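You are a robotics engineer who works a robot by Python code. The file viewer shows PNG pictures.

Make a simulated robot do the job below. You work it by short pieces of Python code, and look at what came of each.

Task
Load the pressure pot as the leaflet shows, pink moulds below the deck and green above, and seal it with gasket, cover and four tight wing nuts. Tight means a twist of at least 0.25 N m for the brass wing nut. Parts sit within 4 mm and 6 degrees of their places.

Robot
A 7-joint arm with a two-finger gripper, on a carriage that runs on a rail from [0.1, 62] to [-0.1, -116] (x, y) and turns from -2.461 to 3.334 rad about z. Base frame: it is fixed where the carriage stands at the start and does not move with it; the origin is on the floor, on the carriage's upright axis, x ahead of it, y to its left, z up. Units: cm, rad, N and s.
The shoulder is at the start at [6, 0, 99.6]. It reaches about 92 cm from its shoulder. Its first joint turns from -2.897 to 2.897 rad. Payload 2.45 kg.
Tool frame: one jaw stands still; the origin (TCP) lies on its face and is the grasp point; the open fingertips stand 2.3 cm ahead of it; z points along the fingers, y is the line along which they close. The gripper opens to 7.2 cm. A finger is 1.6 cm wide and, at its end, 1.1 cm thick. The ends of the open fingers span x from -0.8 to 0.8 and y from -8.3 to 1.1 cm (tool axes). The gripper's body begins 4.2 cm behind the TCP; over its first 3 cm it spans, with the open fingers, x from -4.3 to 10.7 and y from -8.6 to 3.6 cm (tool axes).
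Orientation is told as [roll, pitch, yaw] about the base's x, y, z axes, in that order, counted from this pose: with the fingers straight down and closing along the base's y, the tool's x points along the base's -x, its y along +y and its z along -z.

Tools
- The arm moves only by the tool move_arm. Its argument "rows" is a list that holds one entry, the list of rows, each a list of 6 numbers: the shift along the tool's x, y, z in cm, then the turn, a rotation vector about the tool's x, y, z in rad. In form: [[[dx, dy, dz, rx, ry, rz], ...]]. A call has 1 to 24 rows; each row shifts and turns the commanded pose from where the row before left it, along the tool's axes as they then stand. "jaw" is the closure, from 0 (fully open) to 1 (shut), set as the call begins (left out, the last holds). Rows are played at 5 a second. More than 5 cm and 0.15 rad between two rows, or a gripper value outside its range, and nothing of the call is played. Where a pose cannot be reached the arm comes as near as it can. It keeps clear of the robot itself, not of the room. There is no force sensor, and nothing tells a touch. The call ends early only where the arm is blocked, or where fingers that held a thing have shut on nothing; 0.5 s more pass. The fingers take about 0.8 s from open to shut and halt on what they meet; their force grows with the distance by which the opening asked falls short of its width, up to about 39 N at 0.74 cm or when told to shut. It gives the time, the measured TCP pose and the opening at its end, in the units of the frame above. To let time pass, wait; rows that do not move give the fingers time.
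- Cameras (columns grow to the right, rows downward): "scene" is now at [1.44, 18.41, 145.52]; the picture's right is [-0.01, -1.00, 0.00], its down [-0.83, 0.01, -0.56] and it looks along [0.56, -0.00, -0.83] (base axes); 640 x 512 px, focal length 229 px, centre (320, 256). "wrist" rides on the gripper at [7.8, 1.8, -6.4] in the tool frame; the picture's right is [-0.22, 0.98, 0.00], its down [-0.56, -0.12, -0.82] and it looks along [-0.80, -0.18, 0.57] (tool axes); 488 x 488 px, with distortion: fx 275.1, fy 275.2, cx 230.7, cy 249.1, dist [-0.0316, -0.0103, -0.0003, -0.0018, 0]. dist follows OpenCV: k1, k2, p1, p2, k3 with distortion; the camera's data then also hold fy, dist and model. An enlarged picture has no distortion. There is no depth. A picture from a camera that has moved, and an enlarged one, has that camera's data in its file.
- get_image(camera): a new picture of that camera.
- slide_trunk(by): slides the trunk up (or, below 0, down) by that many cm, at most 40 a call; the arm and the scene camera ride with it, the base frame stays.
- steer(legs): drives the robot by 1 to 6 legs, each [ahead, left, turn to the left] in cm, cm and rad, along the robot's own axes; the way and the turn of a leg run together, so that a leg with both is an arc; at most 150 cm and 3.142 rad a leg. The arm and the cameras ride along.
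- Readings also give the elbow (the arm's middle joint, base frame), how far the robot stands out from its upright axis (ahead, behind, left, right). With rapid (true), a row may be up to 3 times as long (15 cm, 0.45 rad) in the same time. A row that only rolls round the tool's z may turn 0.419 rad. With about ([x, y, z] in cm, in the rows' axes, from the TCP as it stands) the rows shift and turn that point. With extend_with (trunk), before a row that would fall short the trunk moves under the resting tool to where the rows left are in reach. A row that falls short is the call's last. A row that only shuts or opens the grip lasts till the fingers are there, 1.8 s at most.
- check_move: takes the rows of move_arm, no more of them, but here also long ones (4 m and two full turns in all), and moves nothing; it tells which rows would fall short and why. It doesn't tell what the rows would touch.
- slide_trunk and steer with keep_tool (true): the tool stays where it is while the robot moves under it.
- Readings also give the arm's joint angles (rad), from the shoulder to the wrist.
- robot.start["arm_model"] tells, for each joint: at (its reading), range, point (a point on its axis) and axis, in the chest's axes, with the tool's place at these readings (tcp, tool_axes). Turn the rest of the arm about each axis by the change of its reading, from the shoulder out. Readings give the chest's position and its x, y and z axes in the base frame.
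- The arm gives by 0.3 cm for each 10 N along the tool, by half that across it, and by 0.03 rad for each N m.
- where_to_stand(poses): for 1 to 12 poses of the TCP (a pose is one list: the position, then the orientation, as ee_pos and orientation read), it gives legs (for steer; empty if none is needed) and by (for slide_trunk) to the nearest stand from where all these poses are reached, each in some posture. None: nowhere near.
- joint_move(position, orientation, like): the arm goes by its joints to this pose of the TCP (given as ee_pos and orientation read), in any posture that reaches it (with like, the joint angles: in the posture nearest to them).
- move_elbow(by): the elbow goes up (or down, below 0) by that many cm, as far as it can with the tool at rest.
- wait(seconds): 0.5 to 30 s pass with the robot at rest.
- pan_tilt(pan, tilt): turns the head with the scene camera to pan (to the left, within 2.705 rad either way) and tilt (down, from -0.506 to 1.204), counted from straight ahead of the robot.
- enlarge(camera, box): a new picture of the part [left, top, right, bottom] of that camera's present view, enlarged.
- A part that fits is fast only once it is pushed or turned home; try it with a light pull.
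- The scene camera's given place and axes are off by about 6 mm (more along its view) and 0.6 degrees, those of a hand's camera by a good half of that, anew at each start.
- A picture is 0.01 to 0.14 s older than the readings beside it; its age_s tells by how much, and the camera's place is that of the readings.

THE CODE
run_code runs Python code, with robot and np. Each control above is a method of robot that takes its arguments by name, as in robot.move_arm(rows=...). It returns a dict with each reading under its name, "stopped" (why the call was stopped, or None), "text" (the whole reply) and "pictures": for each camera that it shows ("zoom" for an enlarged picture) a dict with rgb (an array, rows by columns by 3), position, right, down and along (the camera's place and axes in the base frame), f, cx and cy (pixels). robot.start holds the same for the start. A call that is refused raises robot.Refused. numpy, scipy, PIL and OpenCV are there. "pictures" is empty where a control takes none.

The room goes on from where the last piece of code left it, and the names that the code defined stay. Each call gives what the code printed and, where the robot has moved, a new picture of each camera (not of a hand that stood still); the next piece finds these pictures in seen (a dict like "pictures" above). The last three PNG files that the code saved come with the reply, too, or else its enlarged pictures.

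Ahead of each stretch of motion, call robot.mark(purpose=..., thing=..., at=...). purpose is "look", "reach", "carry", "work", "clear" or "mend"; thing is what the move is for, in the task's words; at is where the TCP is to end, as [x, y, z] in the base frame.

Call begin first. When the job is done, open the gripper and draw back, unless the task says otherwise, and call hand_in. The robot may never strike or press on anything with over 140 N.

Request:
begin()

```text
The code runs in /workdir/runs/start0.
clock: 0.0
ee_pos: [31.52, -32.14, 117.73]
orientation: [0.001, 0.0, 0.001]
width: 7.2
joint angles: [0.906, 0.12, 0.01, 1.679, -0.478, 1.602, -1.372]
elbow: [11.3, -6.75, 139.61]
trunk travel left (down, up): [-47.9, 11.1]
robot x, y, heading: [0.22, -0.08, -0.002]
stands out: [37.6, 22.8, 83.0, 137.0]
chest position: [-0.01, 0.0, 99.53]
chest axes: [[1.0, 0.0, 0.0], [0.0, 1.0, 0.0], [0.0, 0.0, 1.0]]
head pan, tilt: [-0.007, 0.976]
at 0 s; pictures: scene, wrist
```

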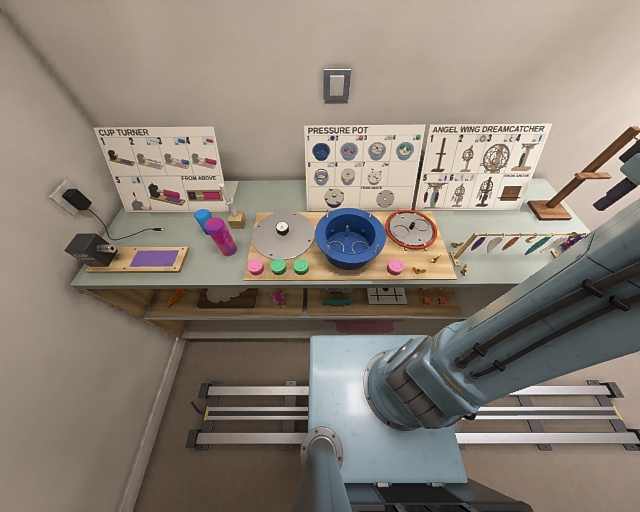

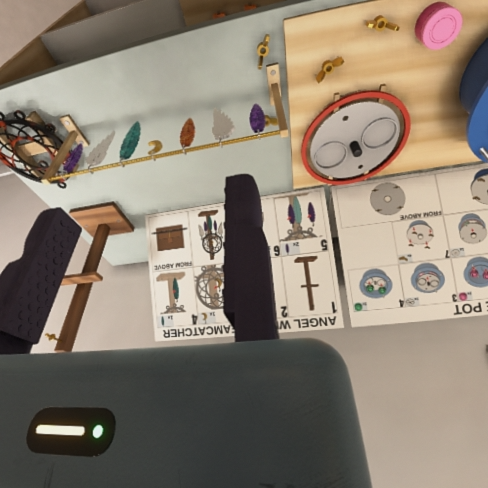

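```python
from PIL import Image
import json
print({k:v for k,v in robot.start.items() if k not in('pictures',)})
def sv(p,name): Image.fromarray(p['rgb'].astype('uint8')).save(name)
r=robot.enlarge(camera='scene',box=[300,120,430,215]); sv(r['pictures']['zoom'],'a.png'); print(r['text']); z1=r['pictures']['zoom']
print({k:v for k,v in z1.items() if k!='rgb'}, z1['rgb'].shape)
r=robot.enlarge(camera='scene',box=[240,195,360,290]); sv(r['pictures']['zoom'],'b.png'); z2=r['pictures']['zoom']
r=robot.enlarge(camera='scene',box=[355,195,475,290]); sv(r['pictures']['zoom'],'c.png'); z3=r['pictures']['zoom']
```

```text
{'stopped': None, 'text': 'clock: 0.0\nee_pos: [31.52, -32.14, 117.73]\norientation: [0.001, 0.0, 0.001]\nwidth: 7.2\njoint angles: [0.906, 0.12, 0.01, 1.679, -0.478, 1.602, -1.372]\nelbow: [11.3, -6.75, 139.61]\ntrunk travel left (down, up): [-47.9, 11.1]\nrobot x, y, heading: [0.22, -0.08, -0.002]\nstands out: [37.6, 22.8, 83.0, 137.0]\nchest position: [-0.01, 0.0, 99.53]\nchest axes: [[1.0, 0.0, 0.0], [0.0, 1.0, 0.0], [0.0, 0.0, 1.0]]\nhead pan, tilt: [-0.007, 0.976]', 'clock': 0.0, 'ee_pos': [31.52, -32.14, 117.73], 'orientation': [0.001, 0.0, 0.001], 'width': 7.2, 'joint angles': [0.906, 0.12, 0.01, 1.679, -0.478, 1.602, -1.372], 'elbow': [11.3, -6.75, 139.61], 'trunk travel left (down, up)': [-47.9, 11.1], 'robot x, y, heading': [0.22, -0.08, -0.002], 'stands out': [37.6, 22.8, 83.0, 137.0], 'chest position': [-0.01, 0.0, 99.53], 'chest axes': [[1.0, 0.0, 0.0], [0.0, 1.0, 0.0], [0.0, 0.0, 1.0]], 'head pan, tilt': [-0.007, 0.976], 'arm_model': {'at': [0.90652, 0.11973, 0.01065, 1.67953, -0.47787, 1.60239, -1.37218], 'range': [[-2.86234, 2.86234], [-1.46608, 2.05949], [-2.56563, 2.56563], [0.03491, 2.56563], [-2.86234, 2.86234], [-2.86234, 2.86234], [-3.00197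, 3.00197]], 'point': [[6.0, 0.0, -16.84], [6.0, 0.0, 0.0], [6.9, -1.14, 12.09], [11.36, -6.78, 39.84], [18.21, -15.35, 41.22], [31.63, -32.1, 36.23], [31.63, -32.11, 29.23]], 'axis': [[0.0, 0.0, -1.0], [0.7873, 0.6165, 0.0], [0.0736, -0.094, 0.9928], [0.7808, 0.6248, 0.0013], [0.6088, -0.7604, -0.2264], [0.8489, 0.1708, -0.5002], [0.0, -0.0001, -1.0]], 'slides': [False, False, False, False, False, False, False], 'tcp': [31.63, -32.11, 18.07], 'tool_axes': [[-1.0, 0.0001, 0.0], [0.0001, 1.0, -0.0001], [0.0, -0.0001, -1.0]]}}
4.92 times; it has an f, cx and cy of its own
{'position': array([  1.44,  18.41, 145.52]), 'right': array([-0.0063, -1.    ,  0.    ]), 'down': array([-0.8279,  0.0052, -0.5608]), 'along': array([ 0.5608, -0.0035, -0.828 ]), 'f': 1128.6, 'cx': 98.5, 'cy': 691.7, 'age_s': 0.033} (512, 640, 3)
at 0 s; pictures: a.png, b.png, c.png
```

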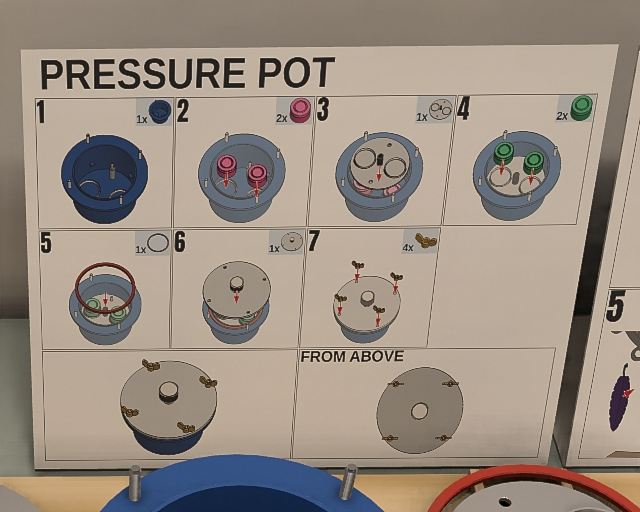

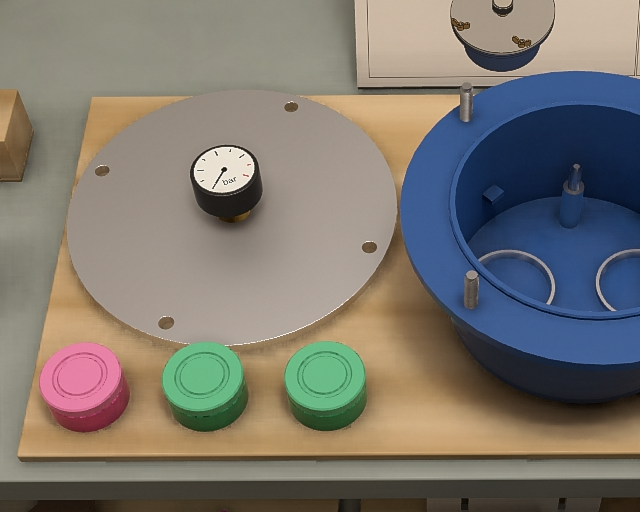

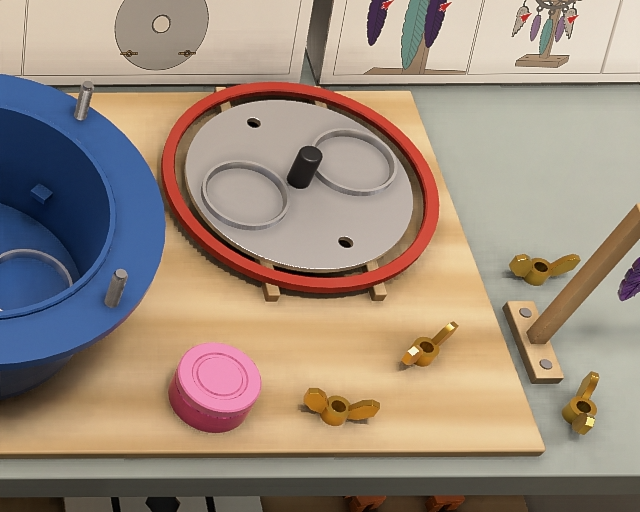

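```python
def zoom(box,name,cam='scene'):
    r=robot.enlarge(camera=cam,box=box); p=r['pictures']['zoom']; sv(p,name); return p
def big(p,name,s=2):
    im=Image.fromarray(p['rgb'].astype('uint8')); im.resize((int(im.width*s),int(im.height*s)),Image.LANCZOS).save(name)
p=zoom([302,132,364,188],'a.png');big(p,'a.png')
p=zoom([360,132,422,188],'b.png');big(p,'b.png')
zp=zoom([310,200,395,275],'c.png');big(zp,'c.png')
```

```text
at 0 s; pictures: a.png, b.png, c.png
```

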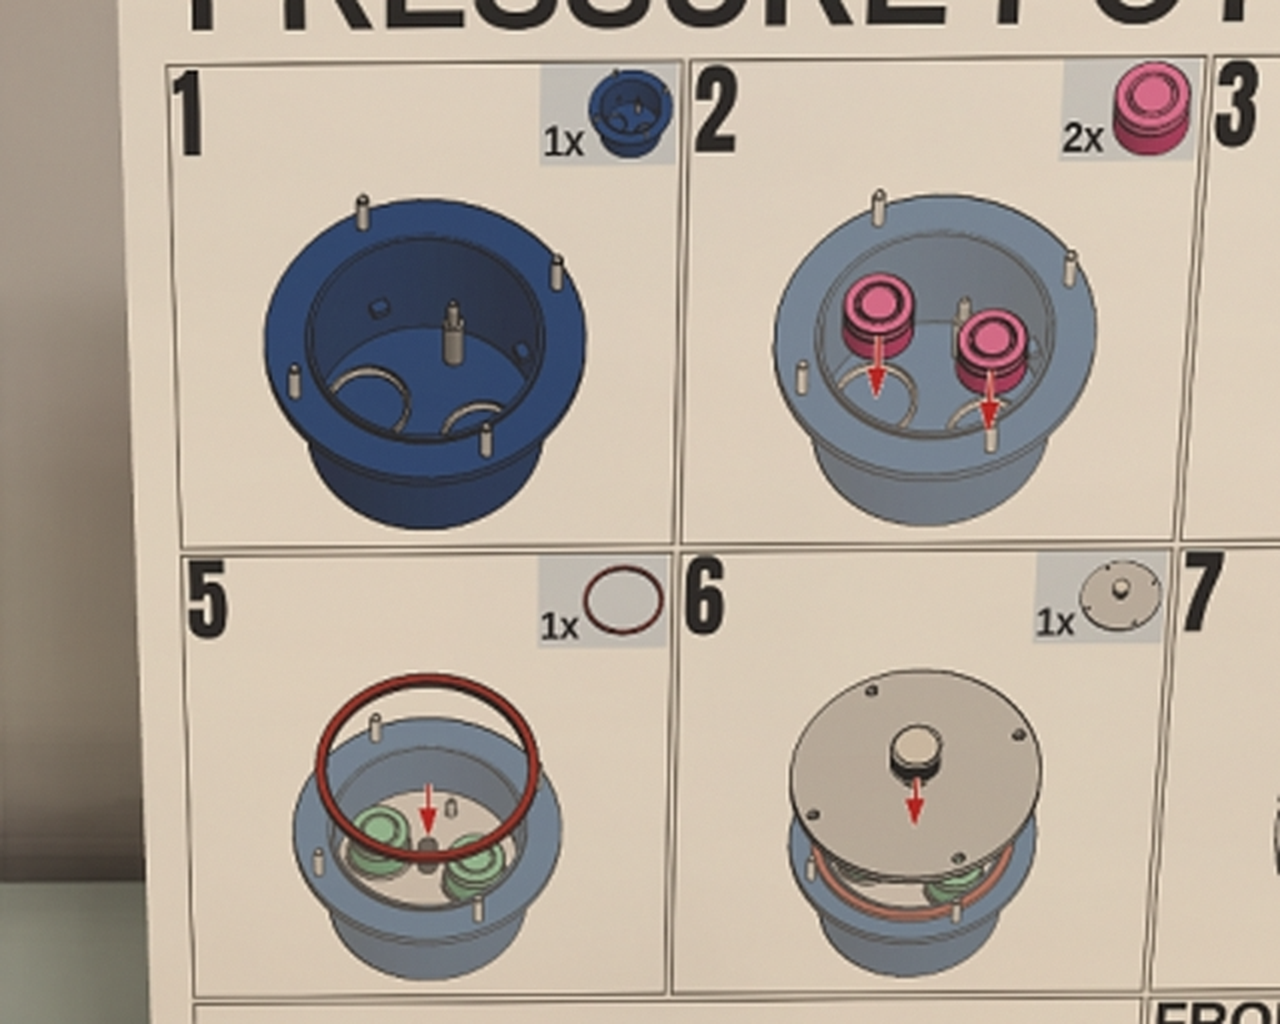

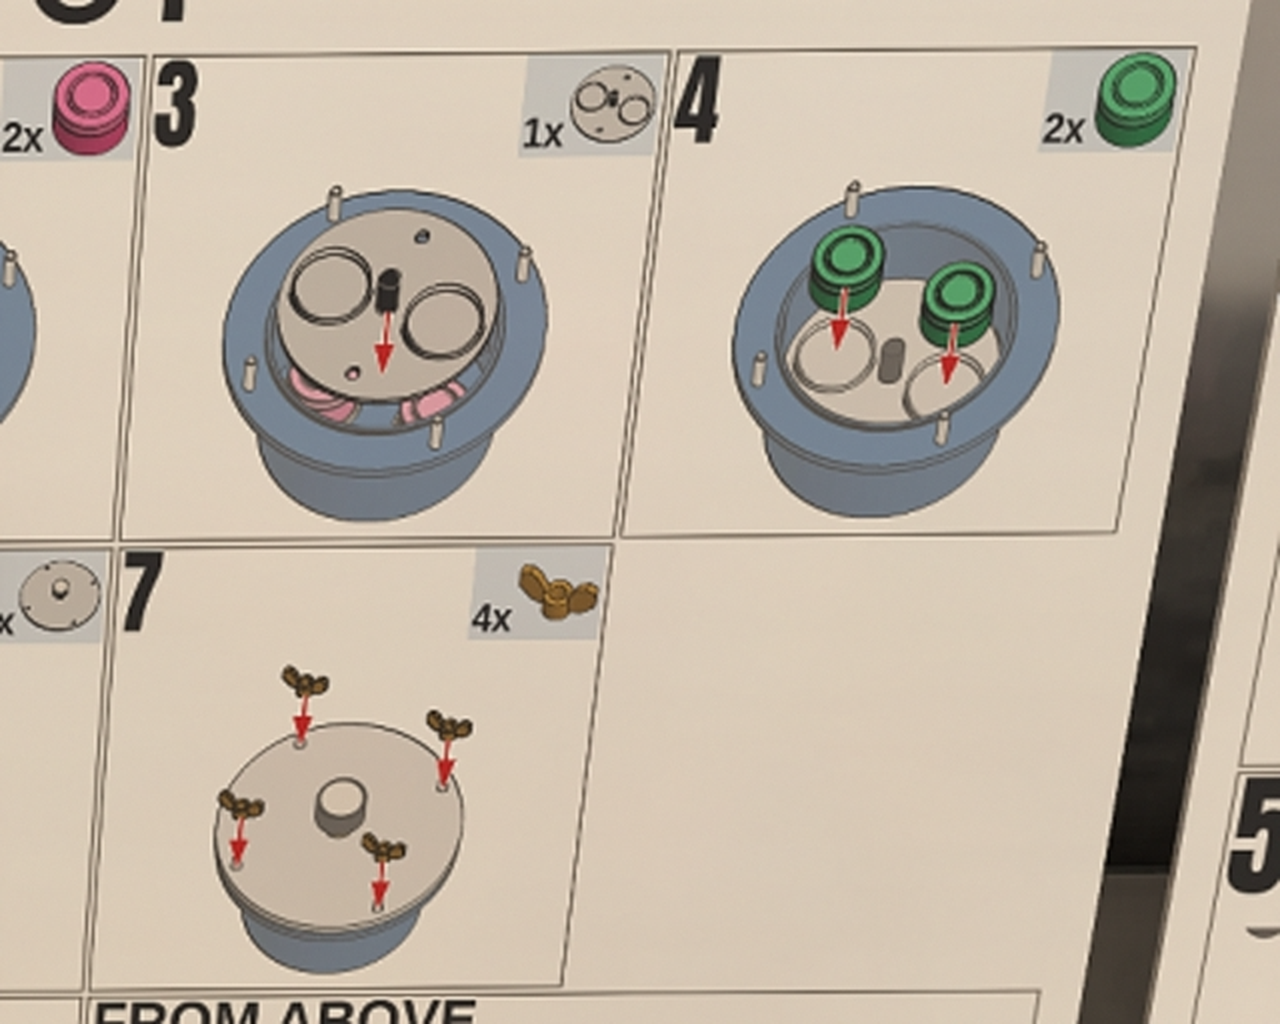

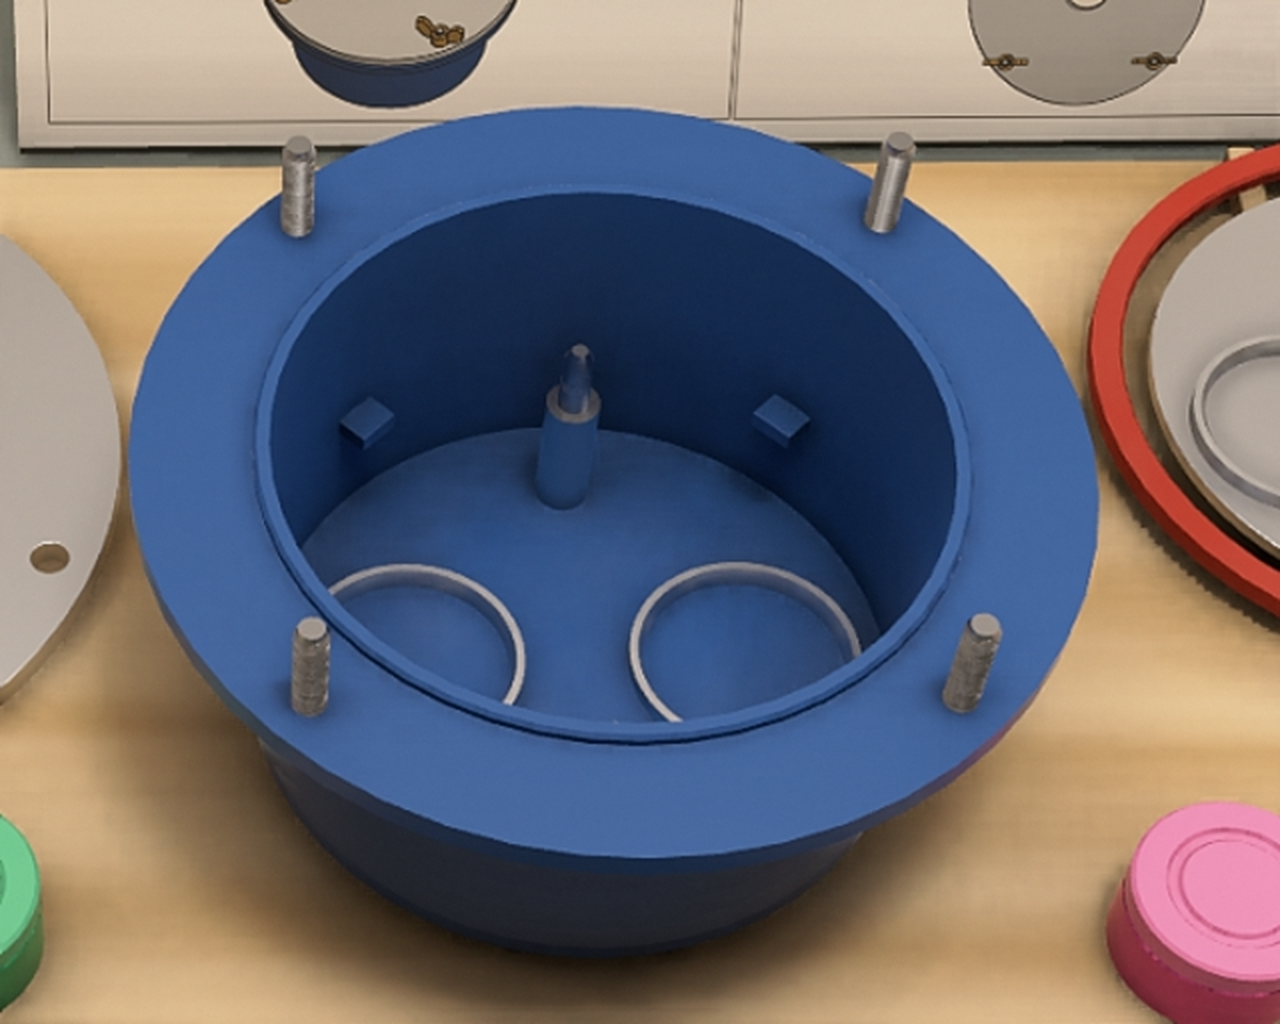

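```python
import cv2, pickle
from scipy.spatial.transform import Rotation as Rot
from scipy.optimize import least_squares
W0=robot.start['pictures']['wrist']; S0=robot.start['pictures']['scene']
print({k:v for k,v in W0.items() if k!='rgb'})
print({k:v for k,v in S0.items() if k!='rgb'})
w1=zoom([290,70,420,200],'a.png','wrist');big(w1,'a.png')
w2=zoom([240,0,370,130],'b.png','wrist');big(w2,'b.png')
w3=zoom([358,0,488,130],'c.png','wrist');big(w3,'c.png')
print({k:v for k,v in w1.items() if k!='rgb'},w1['rgb'].shape)
```

```text
{'position': array([ 23.8 , -30.54, 124.  ]), 'right': array([2.176e-01, 9.760e-01, 8.000e-04]), 'down': array([ 0.5598, -0.1255,  0.8191]), 'along': array([ 0.7995, -0.1778, -0.5737]), 'f': 275.1, 'cx': 230.7, 'cy': 249.1, 'fy': 275.2, 'dist': array([-0.0316, -0.0103, -0.0003, -0.0018,  0.    ]), 'model': 'radial', 'age_s': 0.025}
{'position': array([  1.44,  18.41, 145.52]), 'right': array([-0.0063, -1.    ,  0.    ]), 'down': array([-0.8279,  0.0052, -0.5608]), 'along': array([ 0.5608, -0.0035, -0.828 ]), 'f': 229.3, 'cx': 320.0, 'cy': 256.0, 'age_s': 0.033}
{'position': array([ 23.8 , -30.54, 124.  ]), 'right': array([2.176e-01, 9.760e-01, 8.000e-04]), 'down': array([ 0.5598, -0.1255,  0.8191]), 'along': array([ 0.7995, -0.1778, -0.5737]), 'f': 967.4, 'cx': -209.4, 'cy': 659.3, 'age_s': 0.025} (488, 488, 3)
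at 0 s; pictures: a.png, b.png, c.png
```

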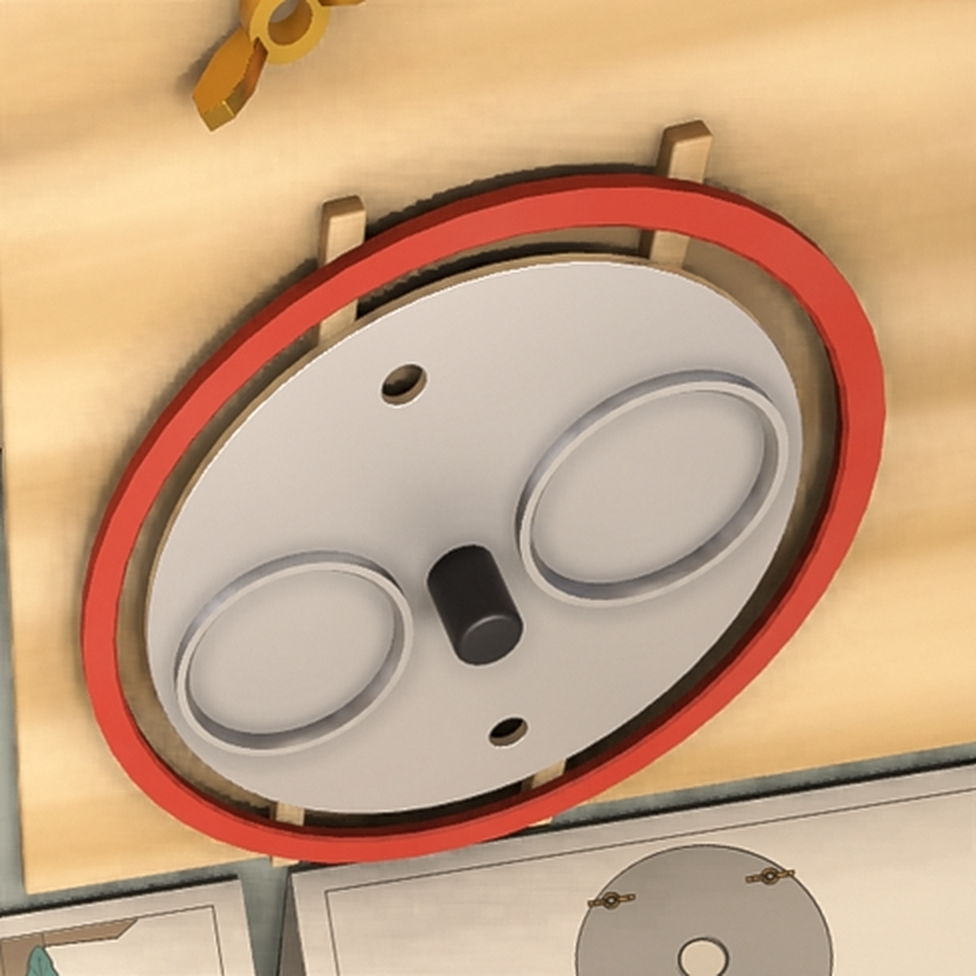

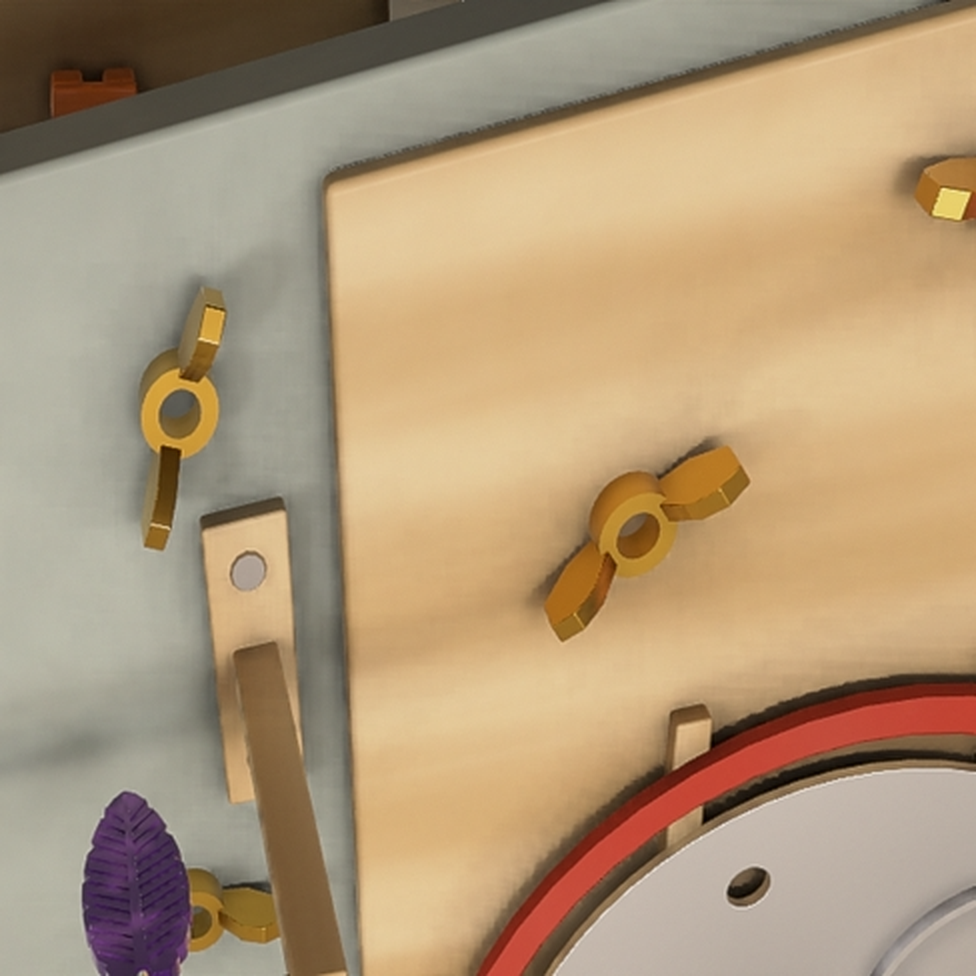

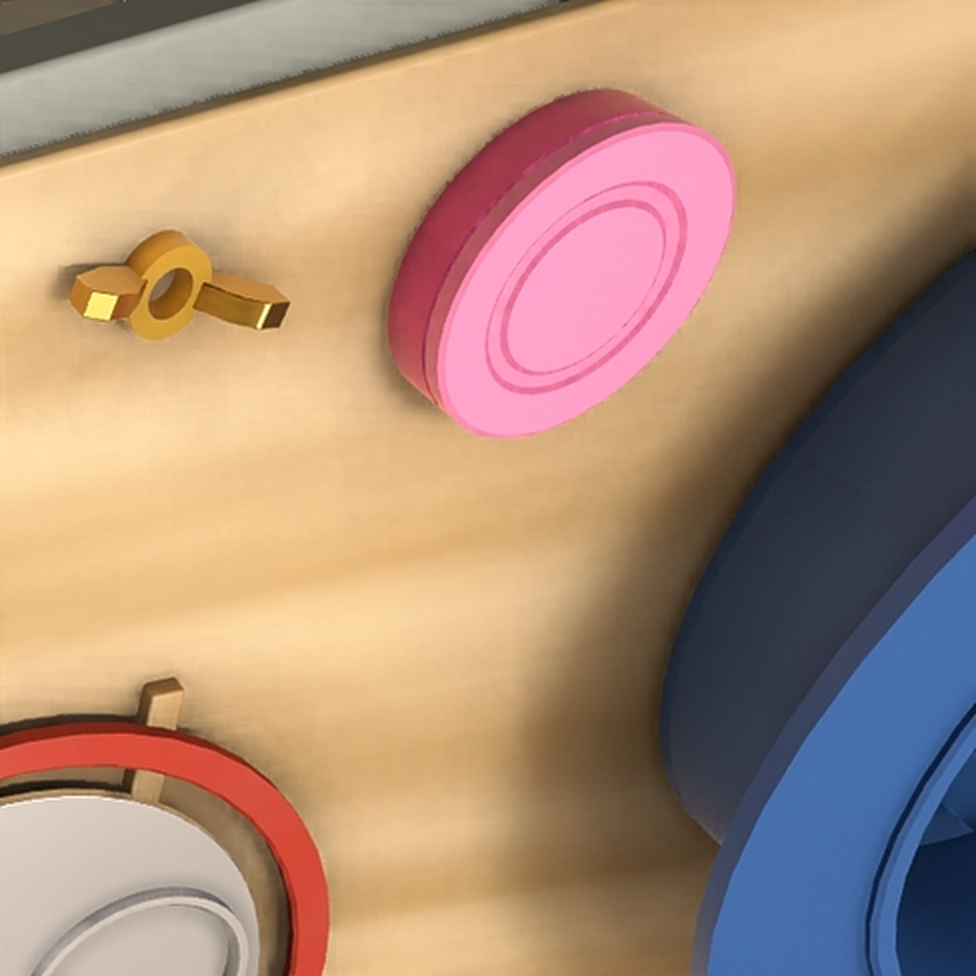

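```python
def ray(p,u,v):
    if 'dist' in p:
        K=np.array([[p['f'],0,p['cx']],[0,p['fy'],p['cy']],[0,0,1]])
        x,y=cv2.undistortPoints(np.array([[[u,v]]],float),K,np.array(p['dist'],float))[0,0]
    else:
        x=(u-p['cx'])/p['f']; y=(v-p['cy'])/p['f']
    d=x*np.array(p['right'])+y*np.array(p['down'])+np.array(p['along'])
    return np.array(p['position'],float), d/np.linalg.norm(d)
def proj(p,X):
    X=np.atleast_2d(np.array(X,float))-p['position']
    c=np.stack([X@p['right'],X@p['down'],X@p['along']],1)
    if 'dist' in p:
        K=np.array([[p['f'],0,p['cx']],[0,p['fy'],p['cy']],[0,0,1]])
        return cv2.projectPoints(c,np.zeros(3),np.zeros(3),K,np.array(p['dist'],float))[0][:,0]
    return np.stack([p['cx']+p['f']*c[:,0]/c[:,2],p['cy']+p['f']*c[:,1]/c[:,2]],1)
def atz(p,u,v,z):
    o,d=ray(p,u,v); return o+d*(z-o[2])/d[2]
def tri(*obs):
    A=np.zeros((3,3));b=np.zeros(3);rs=[ray(*o) for o in obs]
    for o,d in rs:
        M=np.eye(3)-np.outer(d,d);A+=M;b+=M@o
    X=np.linalg.solve(A,b)
    return X.round(2),[round(float(np.linalg.norm(np.cross(X-o,d))),2) for o,d in rs]
np.set_printoptions(suppress=True,precision=3,linewidth=150)
print('hole near',tri((z3,346,242),(w1,404/2,385/2)))
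print('hole far',tri((z3,254,123),(w1,508/2,731/2)))
print('knob top',tri((z3,310,154),(w1,492/2,637/2)))
print('board corner near',tri((z3,544,451),(w2,326/2,181/2)))
print('board corner far',tri((z3,411,91),(w1,27/2,893/2)))
print('nut B',tri((z3,426,347),(w2,637/2,535/2)))
print('nut D',tri((z3,583,407),(w2,180/2,413/2)))
print('nut A',tri((z3,338,405),(w3,171/2,293/2)))
print('pink',tri((z3,219,375),(w3,586/2,286/2)))
```

```text
hole near (array([ 51.42, -17.36,  81.3 ]), [0.17, 0.17])
hole far (array([ 62.18, -13.45,  81.3 ]), [0.2, 0.2])
knob top (array([ 56.83, -15.33,  83.92]), [0.2, 0.2])
board corner near (array([ 36.43, -26.18,  79.88]), [0.16, 0.16])
board corner far (array([ 66.2 , -26.19,  80.34]), [0.23, 0.23])
nut B (array([ 43.21, -20.43,  81.09]), [0.16, 0.16])
nut D (array([ 39.26, -29.28,  80.38]), [0.11, 0.11])
nut A (array([ 39.01, -13.87,  81.06]), [0.18, 0.18])
pink (array([40.19, -6.4 , 82.63]), [0.22, 0.22])
at 0 s; pictures: none, as the robot has not moved
```

```python
w4=zoom([400,90,488,178],'a.png','wrist');big(w4,'a.png')
w5=zoom([0,150,300,450],'b.png','wrist');big(w5,'b.png')
s5=zoom([520,110,640,230],'c.png','scene');big(s5,'c.png')
```

```text
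at 0 s; pictures: a.png, b.png, c.png
```

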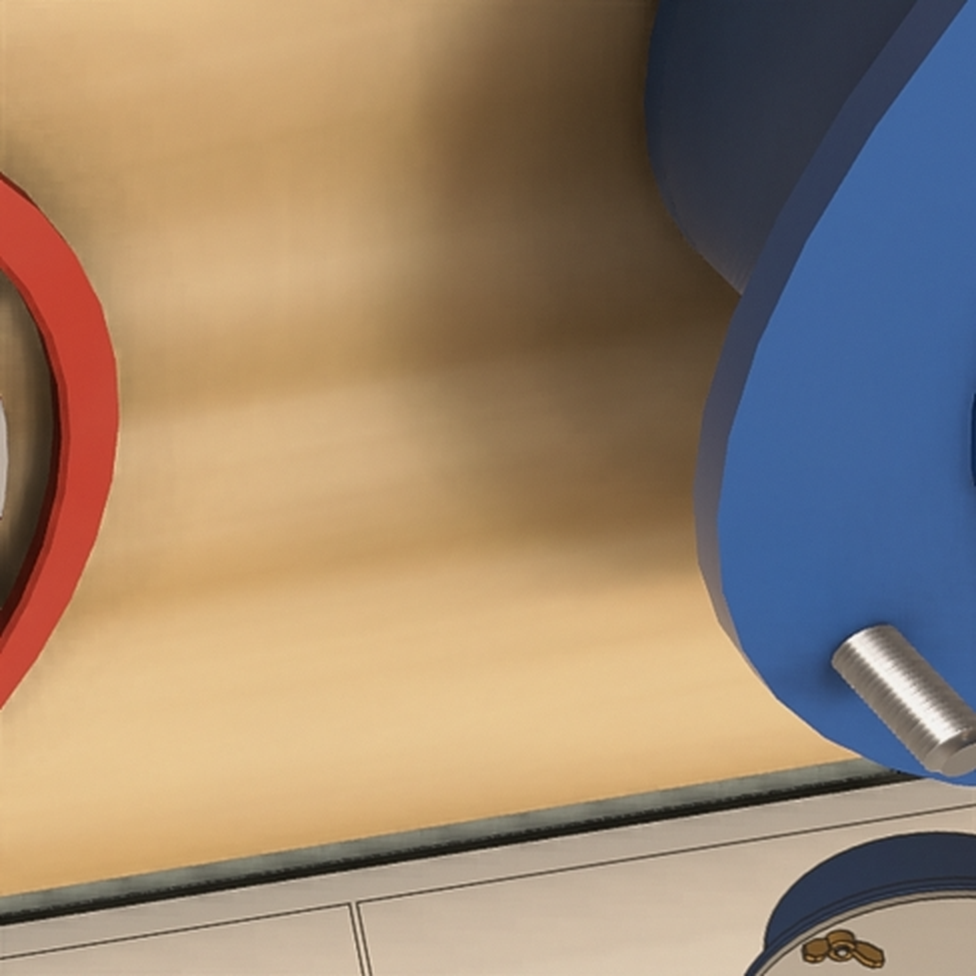

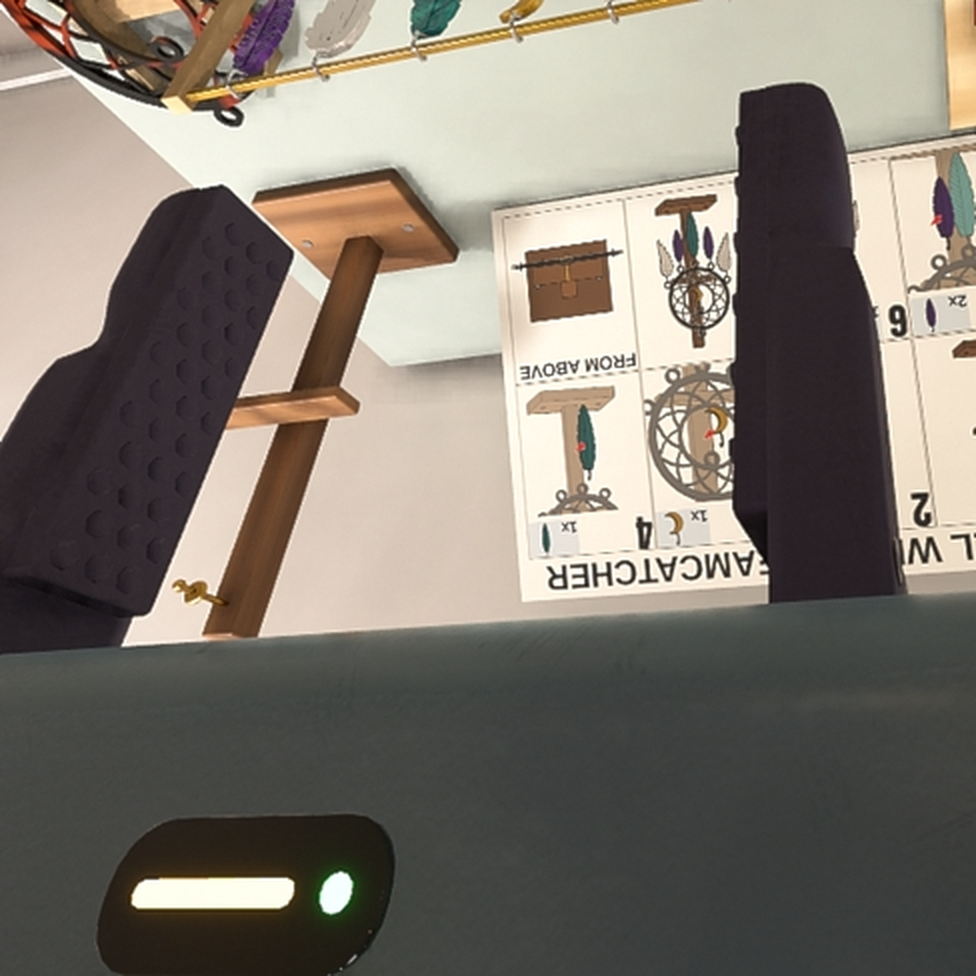

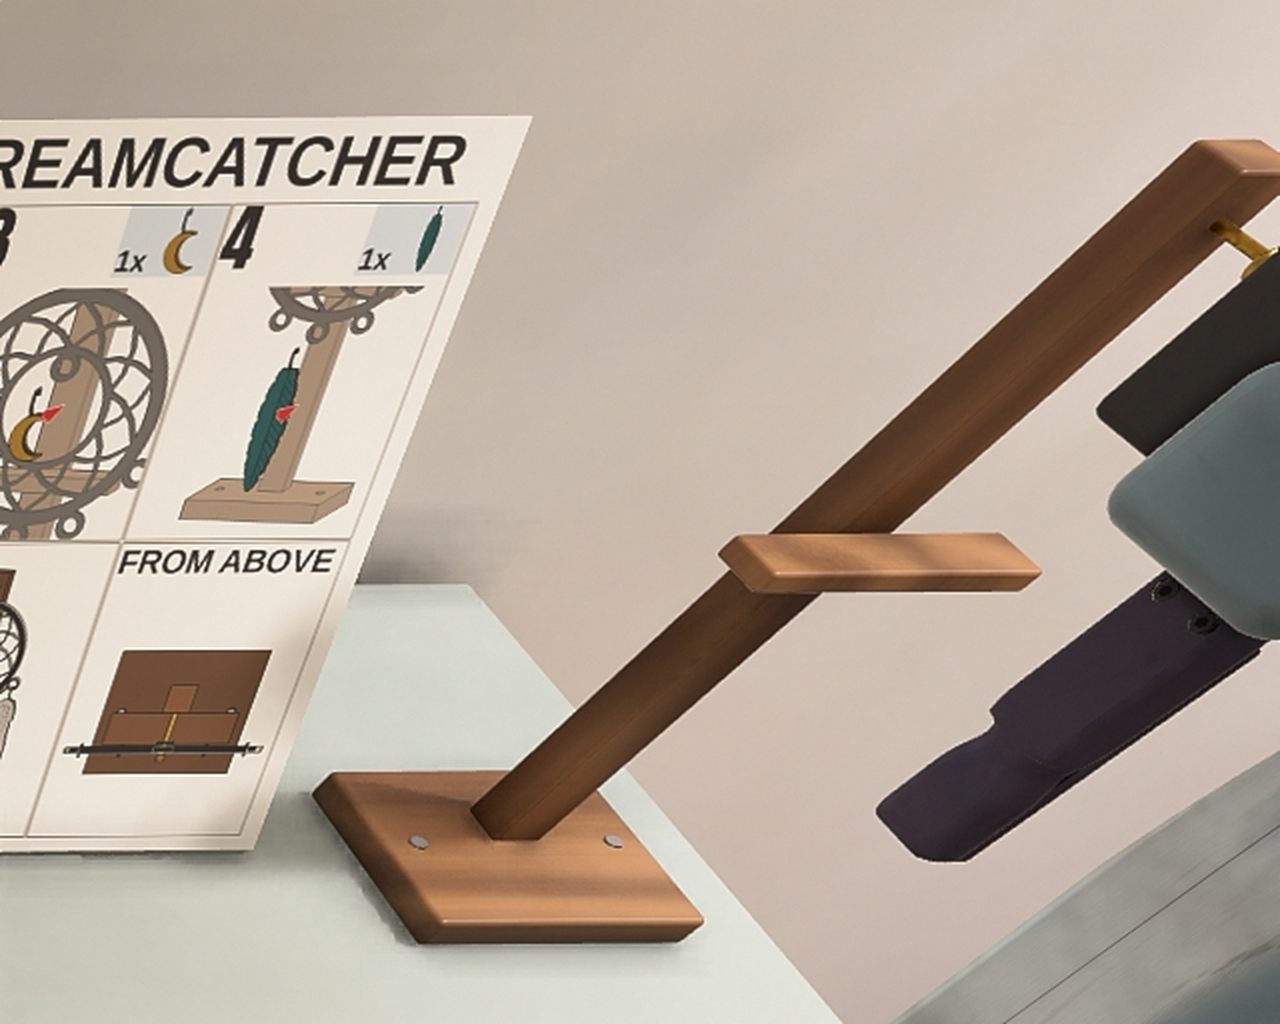

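```python
print('stud top',tri((zp,901/2,141/2),(w4,962/2,760/2)))
print('stud base',tri((zp,881/2,222/2),(w4,864/2,650/2)))
def circ(p,pts,z,s=1):
    P=np.array([atz(p,u/s,v/s,z)[:2] for u,v in pts])
    A=np.c_[2*P,np.ones(len(P))];b=(P**2).sum(1)
    c=np.linalg.lstsq(A,b,rcond=None)[0];r=np.sqrt(c[2]+c[0]**2+c[1]**2)
    return c[:2].round(2),round(r,2),np.abs(np.linalg.norm(P-c[:2],axis=1)-r).max().round(2)
for z in (91,91.5,92,92.5):
  print(z,[atz(zp,u/2,v/2,z)[:2].round(2) for u,v in [(299,146),(901,141),(311,628),(984,624)]])
for z in (88.5,89,89.5):
  print(z,[atz(zp,u/2,v/2,z)[:2].round(2) for u,v in [(298,226),(881,222),(309,703),(961,700)]])
  print(' flange',circ(zp,[(129,450),(590,106),(1099,510),(640,857),(220,235),(1000,235)],z,2))
  print(' inner',circ(zp,[(271,440),(590,192),(955,470),(630,724)],z+.3,2))
print('ring L',circ(zp,[(335,590),(410,567),(480,592),(521,660),(510,700)],81.0,2))
print('ring R',circ(zp,[(675,718),(634,650),(660,595),(735,566),(820,595),(856,650)],81.0,2))
print('pin base',atz(zp,562/2,490/2,80.6))
for n,(u,v) in dict(p1=(82,375),g1=(204,374),g2=(325,373)).items(): print(n,atz(z2,u,v,82.7))
print('mould',circ(z2,[(285,378),(326,342),(365,378),(325,411)],82.7))
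print('cover',circ(z2,[(67,225),(240,90),(397,205),(220,345),(120,124),(350,297)],80.6))
print([atz(z2,u,v,80.6) for u,v in [(291,106),(102,170),(166,322),(369,247)]])
print('deck',circ(w1,[(147,630),(370,812),(802,450),(600,262),(330,345),(640,690)],81.3,2))
print('gasket o',circ(w1,[(85,640),(360,863),(885,400),(640,186),(320,283),(680,718)],81.5,2))
print('gasket i',circ(w1,[(117,640),(370,836),(849,420),(620,226),(320,316),(660,706)],81.5,2))
```

```text
stud top (array([55.3 ,  1.29, 92.01]), [0.17, 0.17])
stud base (array([55.25,  1.29, 89.37]), [0.15, 0.15])
91 [array([56.5 , 15.57]), array([56.57,  0.93]), array([41.93, 15.67]), array([41.94,  1.06])]
91.5 [array([55.99, 15.6 ]), array([56.07,  1.09]), array([41.56, 15.69]), array([41.57,  1.22])]
92 [array([55.49, 15.62]), array([55.56,  1.25]), array([41.18, 15.72]), array([41.2 ,  1.38])]
92.5 [array([54.98, 15.65]), array([55.06,  1.41]), array([40.81, 15.74]), array([40.83,  1.54])]
88.5 [array([56.24, 15.53]), array([56.29,  1.  ]), array([41.7 , 15.64]), array([41.69,  1.09])]
 flange (array([49.18,  8.1 ]), np.float64(11.54), np.float64(0.48))
 inner (array([48.97,  8.34]), np.float64(8.06), np.float64(0.04))
89 [array([55.76, 15.56]), array([55.81,  1.15]), array([41.35, 15.67]), array([41.34,  1.24])]
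 flange (array([48.76,  8.19]), np.float64(11.44), np.float64(0.47))
 inner (array([48.56,  8.43]), np.float64(7.98), np.float64(0.04))
89.5 [array([55.28, 15.58]), array([55.33,  1.3 ]), array([41.  , 15.69]), array([40.99,  1.4 ])]
 flange (array([48.34,  8.28]), np.float64(11.33), np.float64(0.47))
 inner (array([48.14,  8.52]), np.float64(7.91), np.float64(0.04))
ring L (array([48.45, 12.67]), np.float64(2.83), np.float64(0.04))
ring R (array([48.45,  4.09]), np.float64(2.82), np.float64(0.04))
pin base [54.181  8.338 80.6  ]
p1 [40.686 39.012 82.7  ]
g1 [40.711 31.641 82.7  ]
g2 [40.736 24.322 82.7  ]
mould (array([40.53, 24.31]), np.float64(2.44), np.float64(0.02))
cover (array([55.58, 31.5 ]), np.float64(11.36), np.float64(0.31))
[array([65.076, 27.935, 80.6  ]), array([58.964, 40.87 , 80.6  ]), array([45.982, 34.906, 80.6  ]), array([52.002, 21.968, 80.6  ])]
deck (array([ 56.43, -15.61]), np.float64(7.47), np.float64(0.31))
gasket o (array([ 56.43, -15.62]), np.float64(9.08), np.float64(0.39))
gasket i (array([ 56.33, -15.59]), np.float64(8.26), np.float64(0.34))
at 0 s; pictures: none, as the robot has not moved
```

```python
R0=np.diag([-1.,1,-1])
def Rrpy(o): return Rot.from_euler('xyz',o).as_matrix()@R0
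def rpy(R): return Rot.from_matrix(R@R0.T).as_euler('xyz')
def Rt(yaw,tilt=0.):  # tilt>0: fingers swing toward camera side (camera side goes up)
    return Rot.from_euler('z',yaw).as_matrix()@R0@Rot.from_euler('y',tilt).as_matrix()
class St: pass
st=St(); st.P=np.array(robot.start['ee_pos'],float); st.R=Rrpy([0,0,0]); st.log=[]; st.last=robot.start
def plan(wps,v=4.0,w=0.14,blend=4.0,acc=1.6,vend=None):
    # wps: list of (pos,R[,vmax]); returns poses at 5 Hz on a corner-blended path
    P=[st.P]+[np.array(x[0],float) for x in wps]; Rs=[st.R]+[x[1] for x in wps]
    V=[x[2] if len(x)>2 else v for x in wps]
    rv=[Rot.from_matrix(Rs[i+1]@Rs[i].T).as_rotvec() for i in range(len(wps))]
    L=[max(np.linalg.norm(P[i+1]-P[i]),np.linalg.norm(rv[i])*V[i]/w,1e-4) for i in range(len(wps))]
    S=np.r_[0,np.cumsum(L)]
    B=[0]+[min(blend,L[i]*.45,L[i+1]*.45) for i in range(len(wps)-1)]+[0]
    def ramp(s,s0,b):
        if b<=0: return max(0,s-s0)
        return 0 if s<s0-b else (s-s0 if s>s0+b else (s-s0+b)**2/(4*b))
    def pose(s):
        p=P[0].copy();R=Rs[0]
        for i in range(len(wps)):
            f=(ramp(s,S[i],B[i])-ramp(s,S[i+1],B[i+1]))/L[i]
            p=p+f*(P[i+1]-P[i]);R=Rot.from_rotvec(f*rv[i]).as_matrix()@R
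        return p,R
    ss=np.linspace(0,S[-1],800);ds=ss[1]
    vm=np.array([V[min(np.searchsorted(S,s,side='right')-1,len(V)-1)] for s in ss],float)
    vm[0]=min(vm[0],.4);vm[-1]=min(vm[-1],vend or .2)
    for i in range(1,800): vm[i]=min(vm[i],np.sqrt(vm[i-1]**2+2*acc*ds))
    for i in range(798,-1,-1): vm[i]=min(vm[i],np.sqrt(vm[i+1]**2+2*acc*ds))
    t=np.r_[0,np.cumsum(2*ds/(vm[1:]+vm[:-1]))];n=int(np.ceil(t[-1]))
    return [pose(np.interp(t[-1]*(k+1)/n,t,ss)) for k in range(n)]
def torows(poses):
    p,R=st.P,st.R;rows=[]
    for q,Q in poses:
        rows.append([float(x) for x in np.r_[R.T@(q-p),Rot.from_matrix(R.T@Q).as_rotvec()].round(5)]);p,R=q,Q
    return rows
def report(r):
    st.last=r; st.log.append((st.P.copy(),st.R.copy(),{k:v for k,v in r.items() if k!='pictures'}))
    e=Rot.from_matrix(Rrpy(r['orientation'])@st.R.T).as_rotvec()
    print('t',r['clock'],'stop',r['stopped'],'pos',r['ee_pos'],'err',np.array(r['ee_pos'])-st.P,'rot err',e,'w',r['width'],'q',r['joint angles'],'chest',r['chest position'])
def play(poses,jaw=None):
    nch=int(np.ceil(len(poses)/24));k=int(np.ceil(len(poses)/nch))
    for i in range(0,len(poses),k):
        ch=poses[i:i+k];kw={} if (jaw is None or i>0) else {'jaw':float(jaw)}
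        r=robot.move_arm(rows=[torows(ch)],**kw);st.P,st.R=ch[-1];report(r)
        if r['stopped']: print(r['text']);raise RuntimeError('stopped')
    return r
def go(wps,jaw=None,**k): return play(plan(wps,**k),jaw)
def jw(width): return float(np.clip(1-width/7.2,0,1))
def grip(jaw):
    r=robot.move_arm(rows=[[[0,0,0,0,0,0]]],jaw=float(jaw));report(r);return r
def tcp_for(X,R,off): return np.array(X,float)-R@np.array(off,float)
Rg=Rt(-np.pi/2,np.radians(30));print(Rg)
Pg=tcp_for([40.2,-6.4,82.0],Rg,[0,-3.0,1.7]);print(Pg)
ps=plan([(Pg+[0,0,14],Rg)]);print(len(ps))
print(robot.check_move(rows=[torows(ps+[(Pg,Rg)])])['text'])
for n,(u,v) in dict(pintop=(580,350),shoulder=(573,403)).items():
    o,d=ray(zp,u/2,v/2);print(n,o+d*(54.1-o[0])/d[0])
```

```text
[[-0.     1.    -0.   ]
 [ 0.866  0.     0.5  ]
 [ 0.5    0.    -0.866]]
[43.2   -7.25  83.472]
14
every row is in reach
pintop [54.1    8.439 86.253]
shoulder [54.1    8.412 84.224]
at 0 s; pictures: scene, wrist
```

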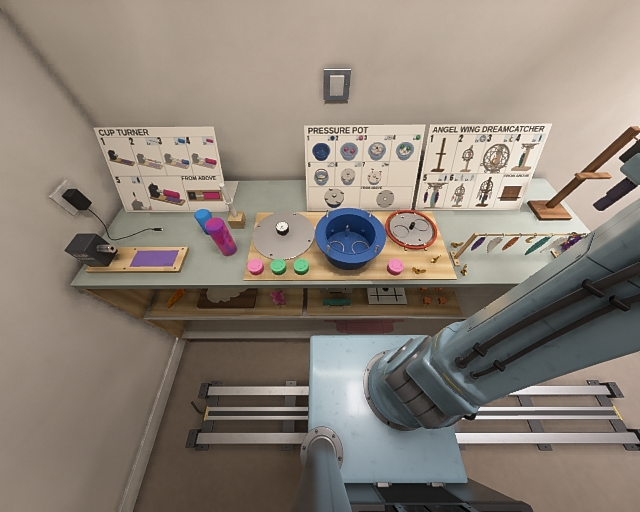

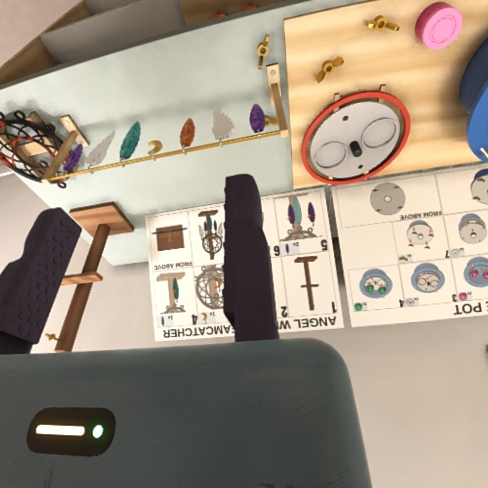

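```python
robot.mark(purpose='reach',thing='pink mould',at=[float(x) for x in Pg])
r=go([(Pg+[0,-1,12],Rg)])
print(r['text'])
for c,p in r['pictures'].items(): print(c,{k:v for k,v in p.items() if k!='rgb'})
```

```text
t 3.1 stop None pos [43.42, -8.16, 95.53] err [0.22  0.09  0.058] rot err [ 0.001 -0.002  0.002] w 7.2 q [0.456, 0.403, 0.028, 2.129, 0.291, 1.093, 0.412] chest [-0.01, 0.02, 99.53]
clock: 3.1
ee_pos: [43.42, -8.16, 95.53]
orientation: [0.002, 0.525, -1.568]
width: 7.2
joint angles: [0.456, 0.403, 0.028, 2.129, 0.291, 1.093, 0.412]
elbow: [23.36, -8.56, 135.51]
joints allow a turn about the tool's z of: [4.363, -4.887]
trunk travel left (down, up): [-47.9, 11.1]
robot x, y, heading: [0.22, -0.08, -0.002]
stands out: [49.5, 22.8, 83.0, 137.0]
chest position: [-0.01, 0.02, 99.53]
chest axes: [[1.0, 0.0, 0.0], [0.0, 1.0, -0.0002], [0.0, 0.0002, 1.0]]
head pan, tilt: [-0.007, 0.976]
at 3 s; pictures: scene, wrist
```

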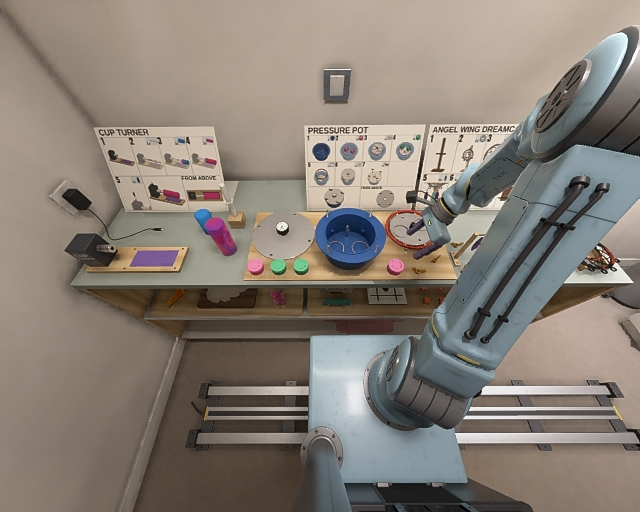

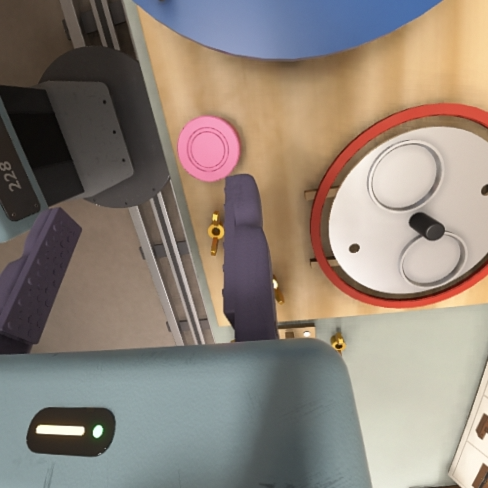

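```python
print({k:v for k,v in seen['wrist'].items() if k!='rgb'})
print({k:v for k,v in seen['scene'].items() if k!='rgb'})
print(np.array(r['ee_pos'])+Rrpy(r['orientation'])@[7.8,1.8,-6.4], st.P+st.R@[7.8,1.8,-6.4])
W1=seen['wrist']
b1=zoom([150,90,280,220],'x.png','wrist')
b3=zoom([180,190,370,380],'x.png','wrist')
b4=zoom([130,0,450,320],'x.png','wrist')
b2=zoom([278,100,488,310],'b.png','wrist');big(b2,'b.png');big(b1,'a.png')
s1=zoom([385,170,485,265],'c.png');big(s1,'c.png')
```

```text
{'position': array([ 45.09,  -4.68, 104.82]), 'right': array([ 0.977, -0.186, -0.106]), 'down': array([-0.123, -0.896,  0.427]), 'along': array([-0.175, -0.404, -0.898]), 'f': 275.1, 'cx': 230.7, 'cy': 249.1, 'fy': 275.2, 'dist': array([-0.032, -0.01 , -0.   , -0.002,  0.   ]), 'model': 'radial', 'age_s': 0.028}
{'position': array([  1.44,  18.44, 145.51]), 'right': array([-0.006, -1.   ,  0.   ]), 'down': array([-0.828,  0.005, -0.561]), 'along': array([ 0.561, -0.004, -0.828]), 'f': 229.3, 'cx': 320.0, 'cy': 256.0, 'age_s': 0.036}
[ 45.197  -4.615 104.981] [ 45.     -4.695 104.915]
at 3 s; pictures: b.png, a.png, c.png
```

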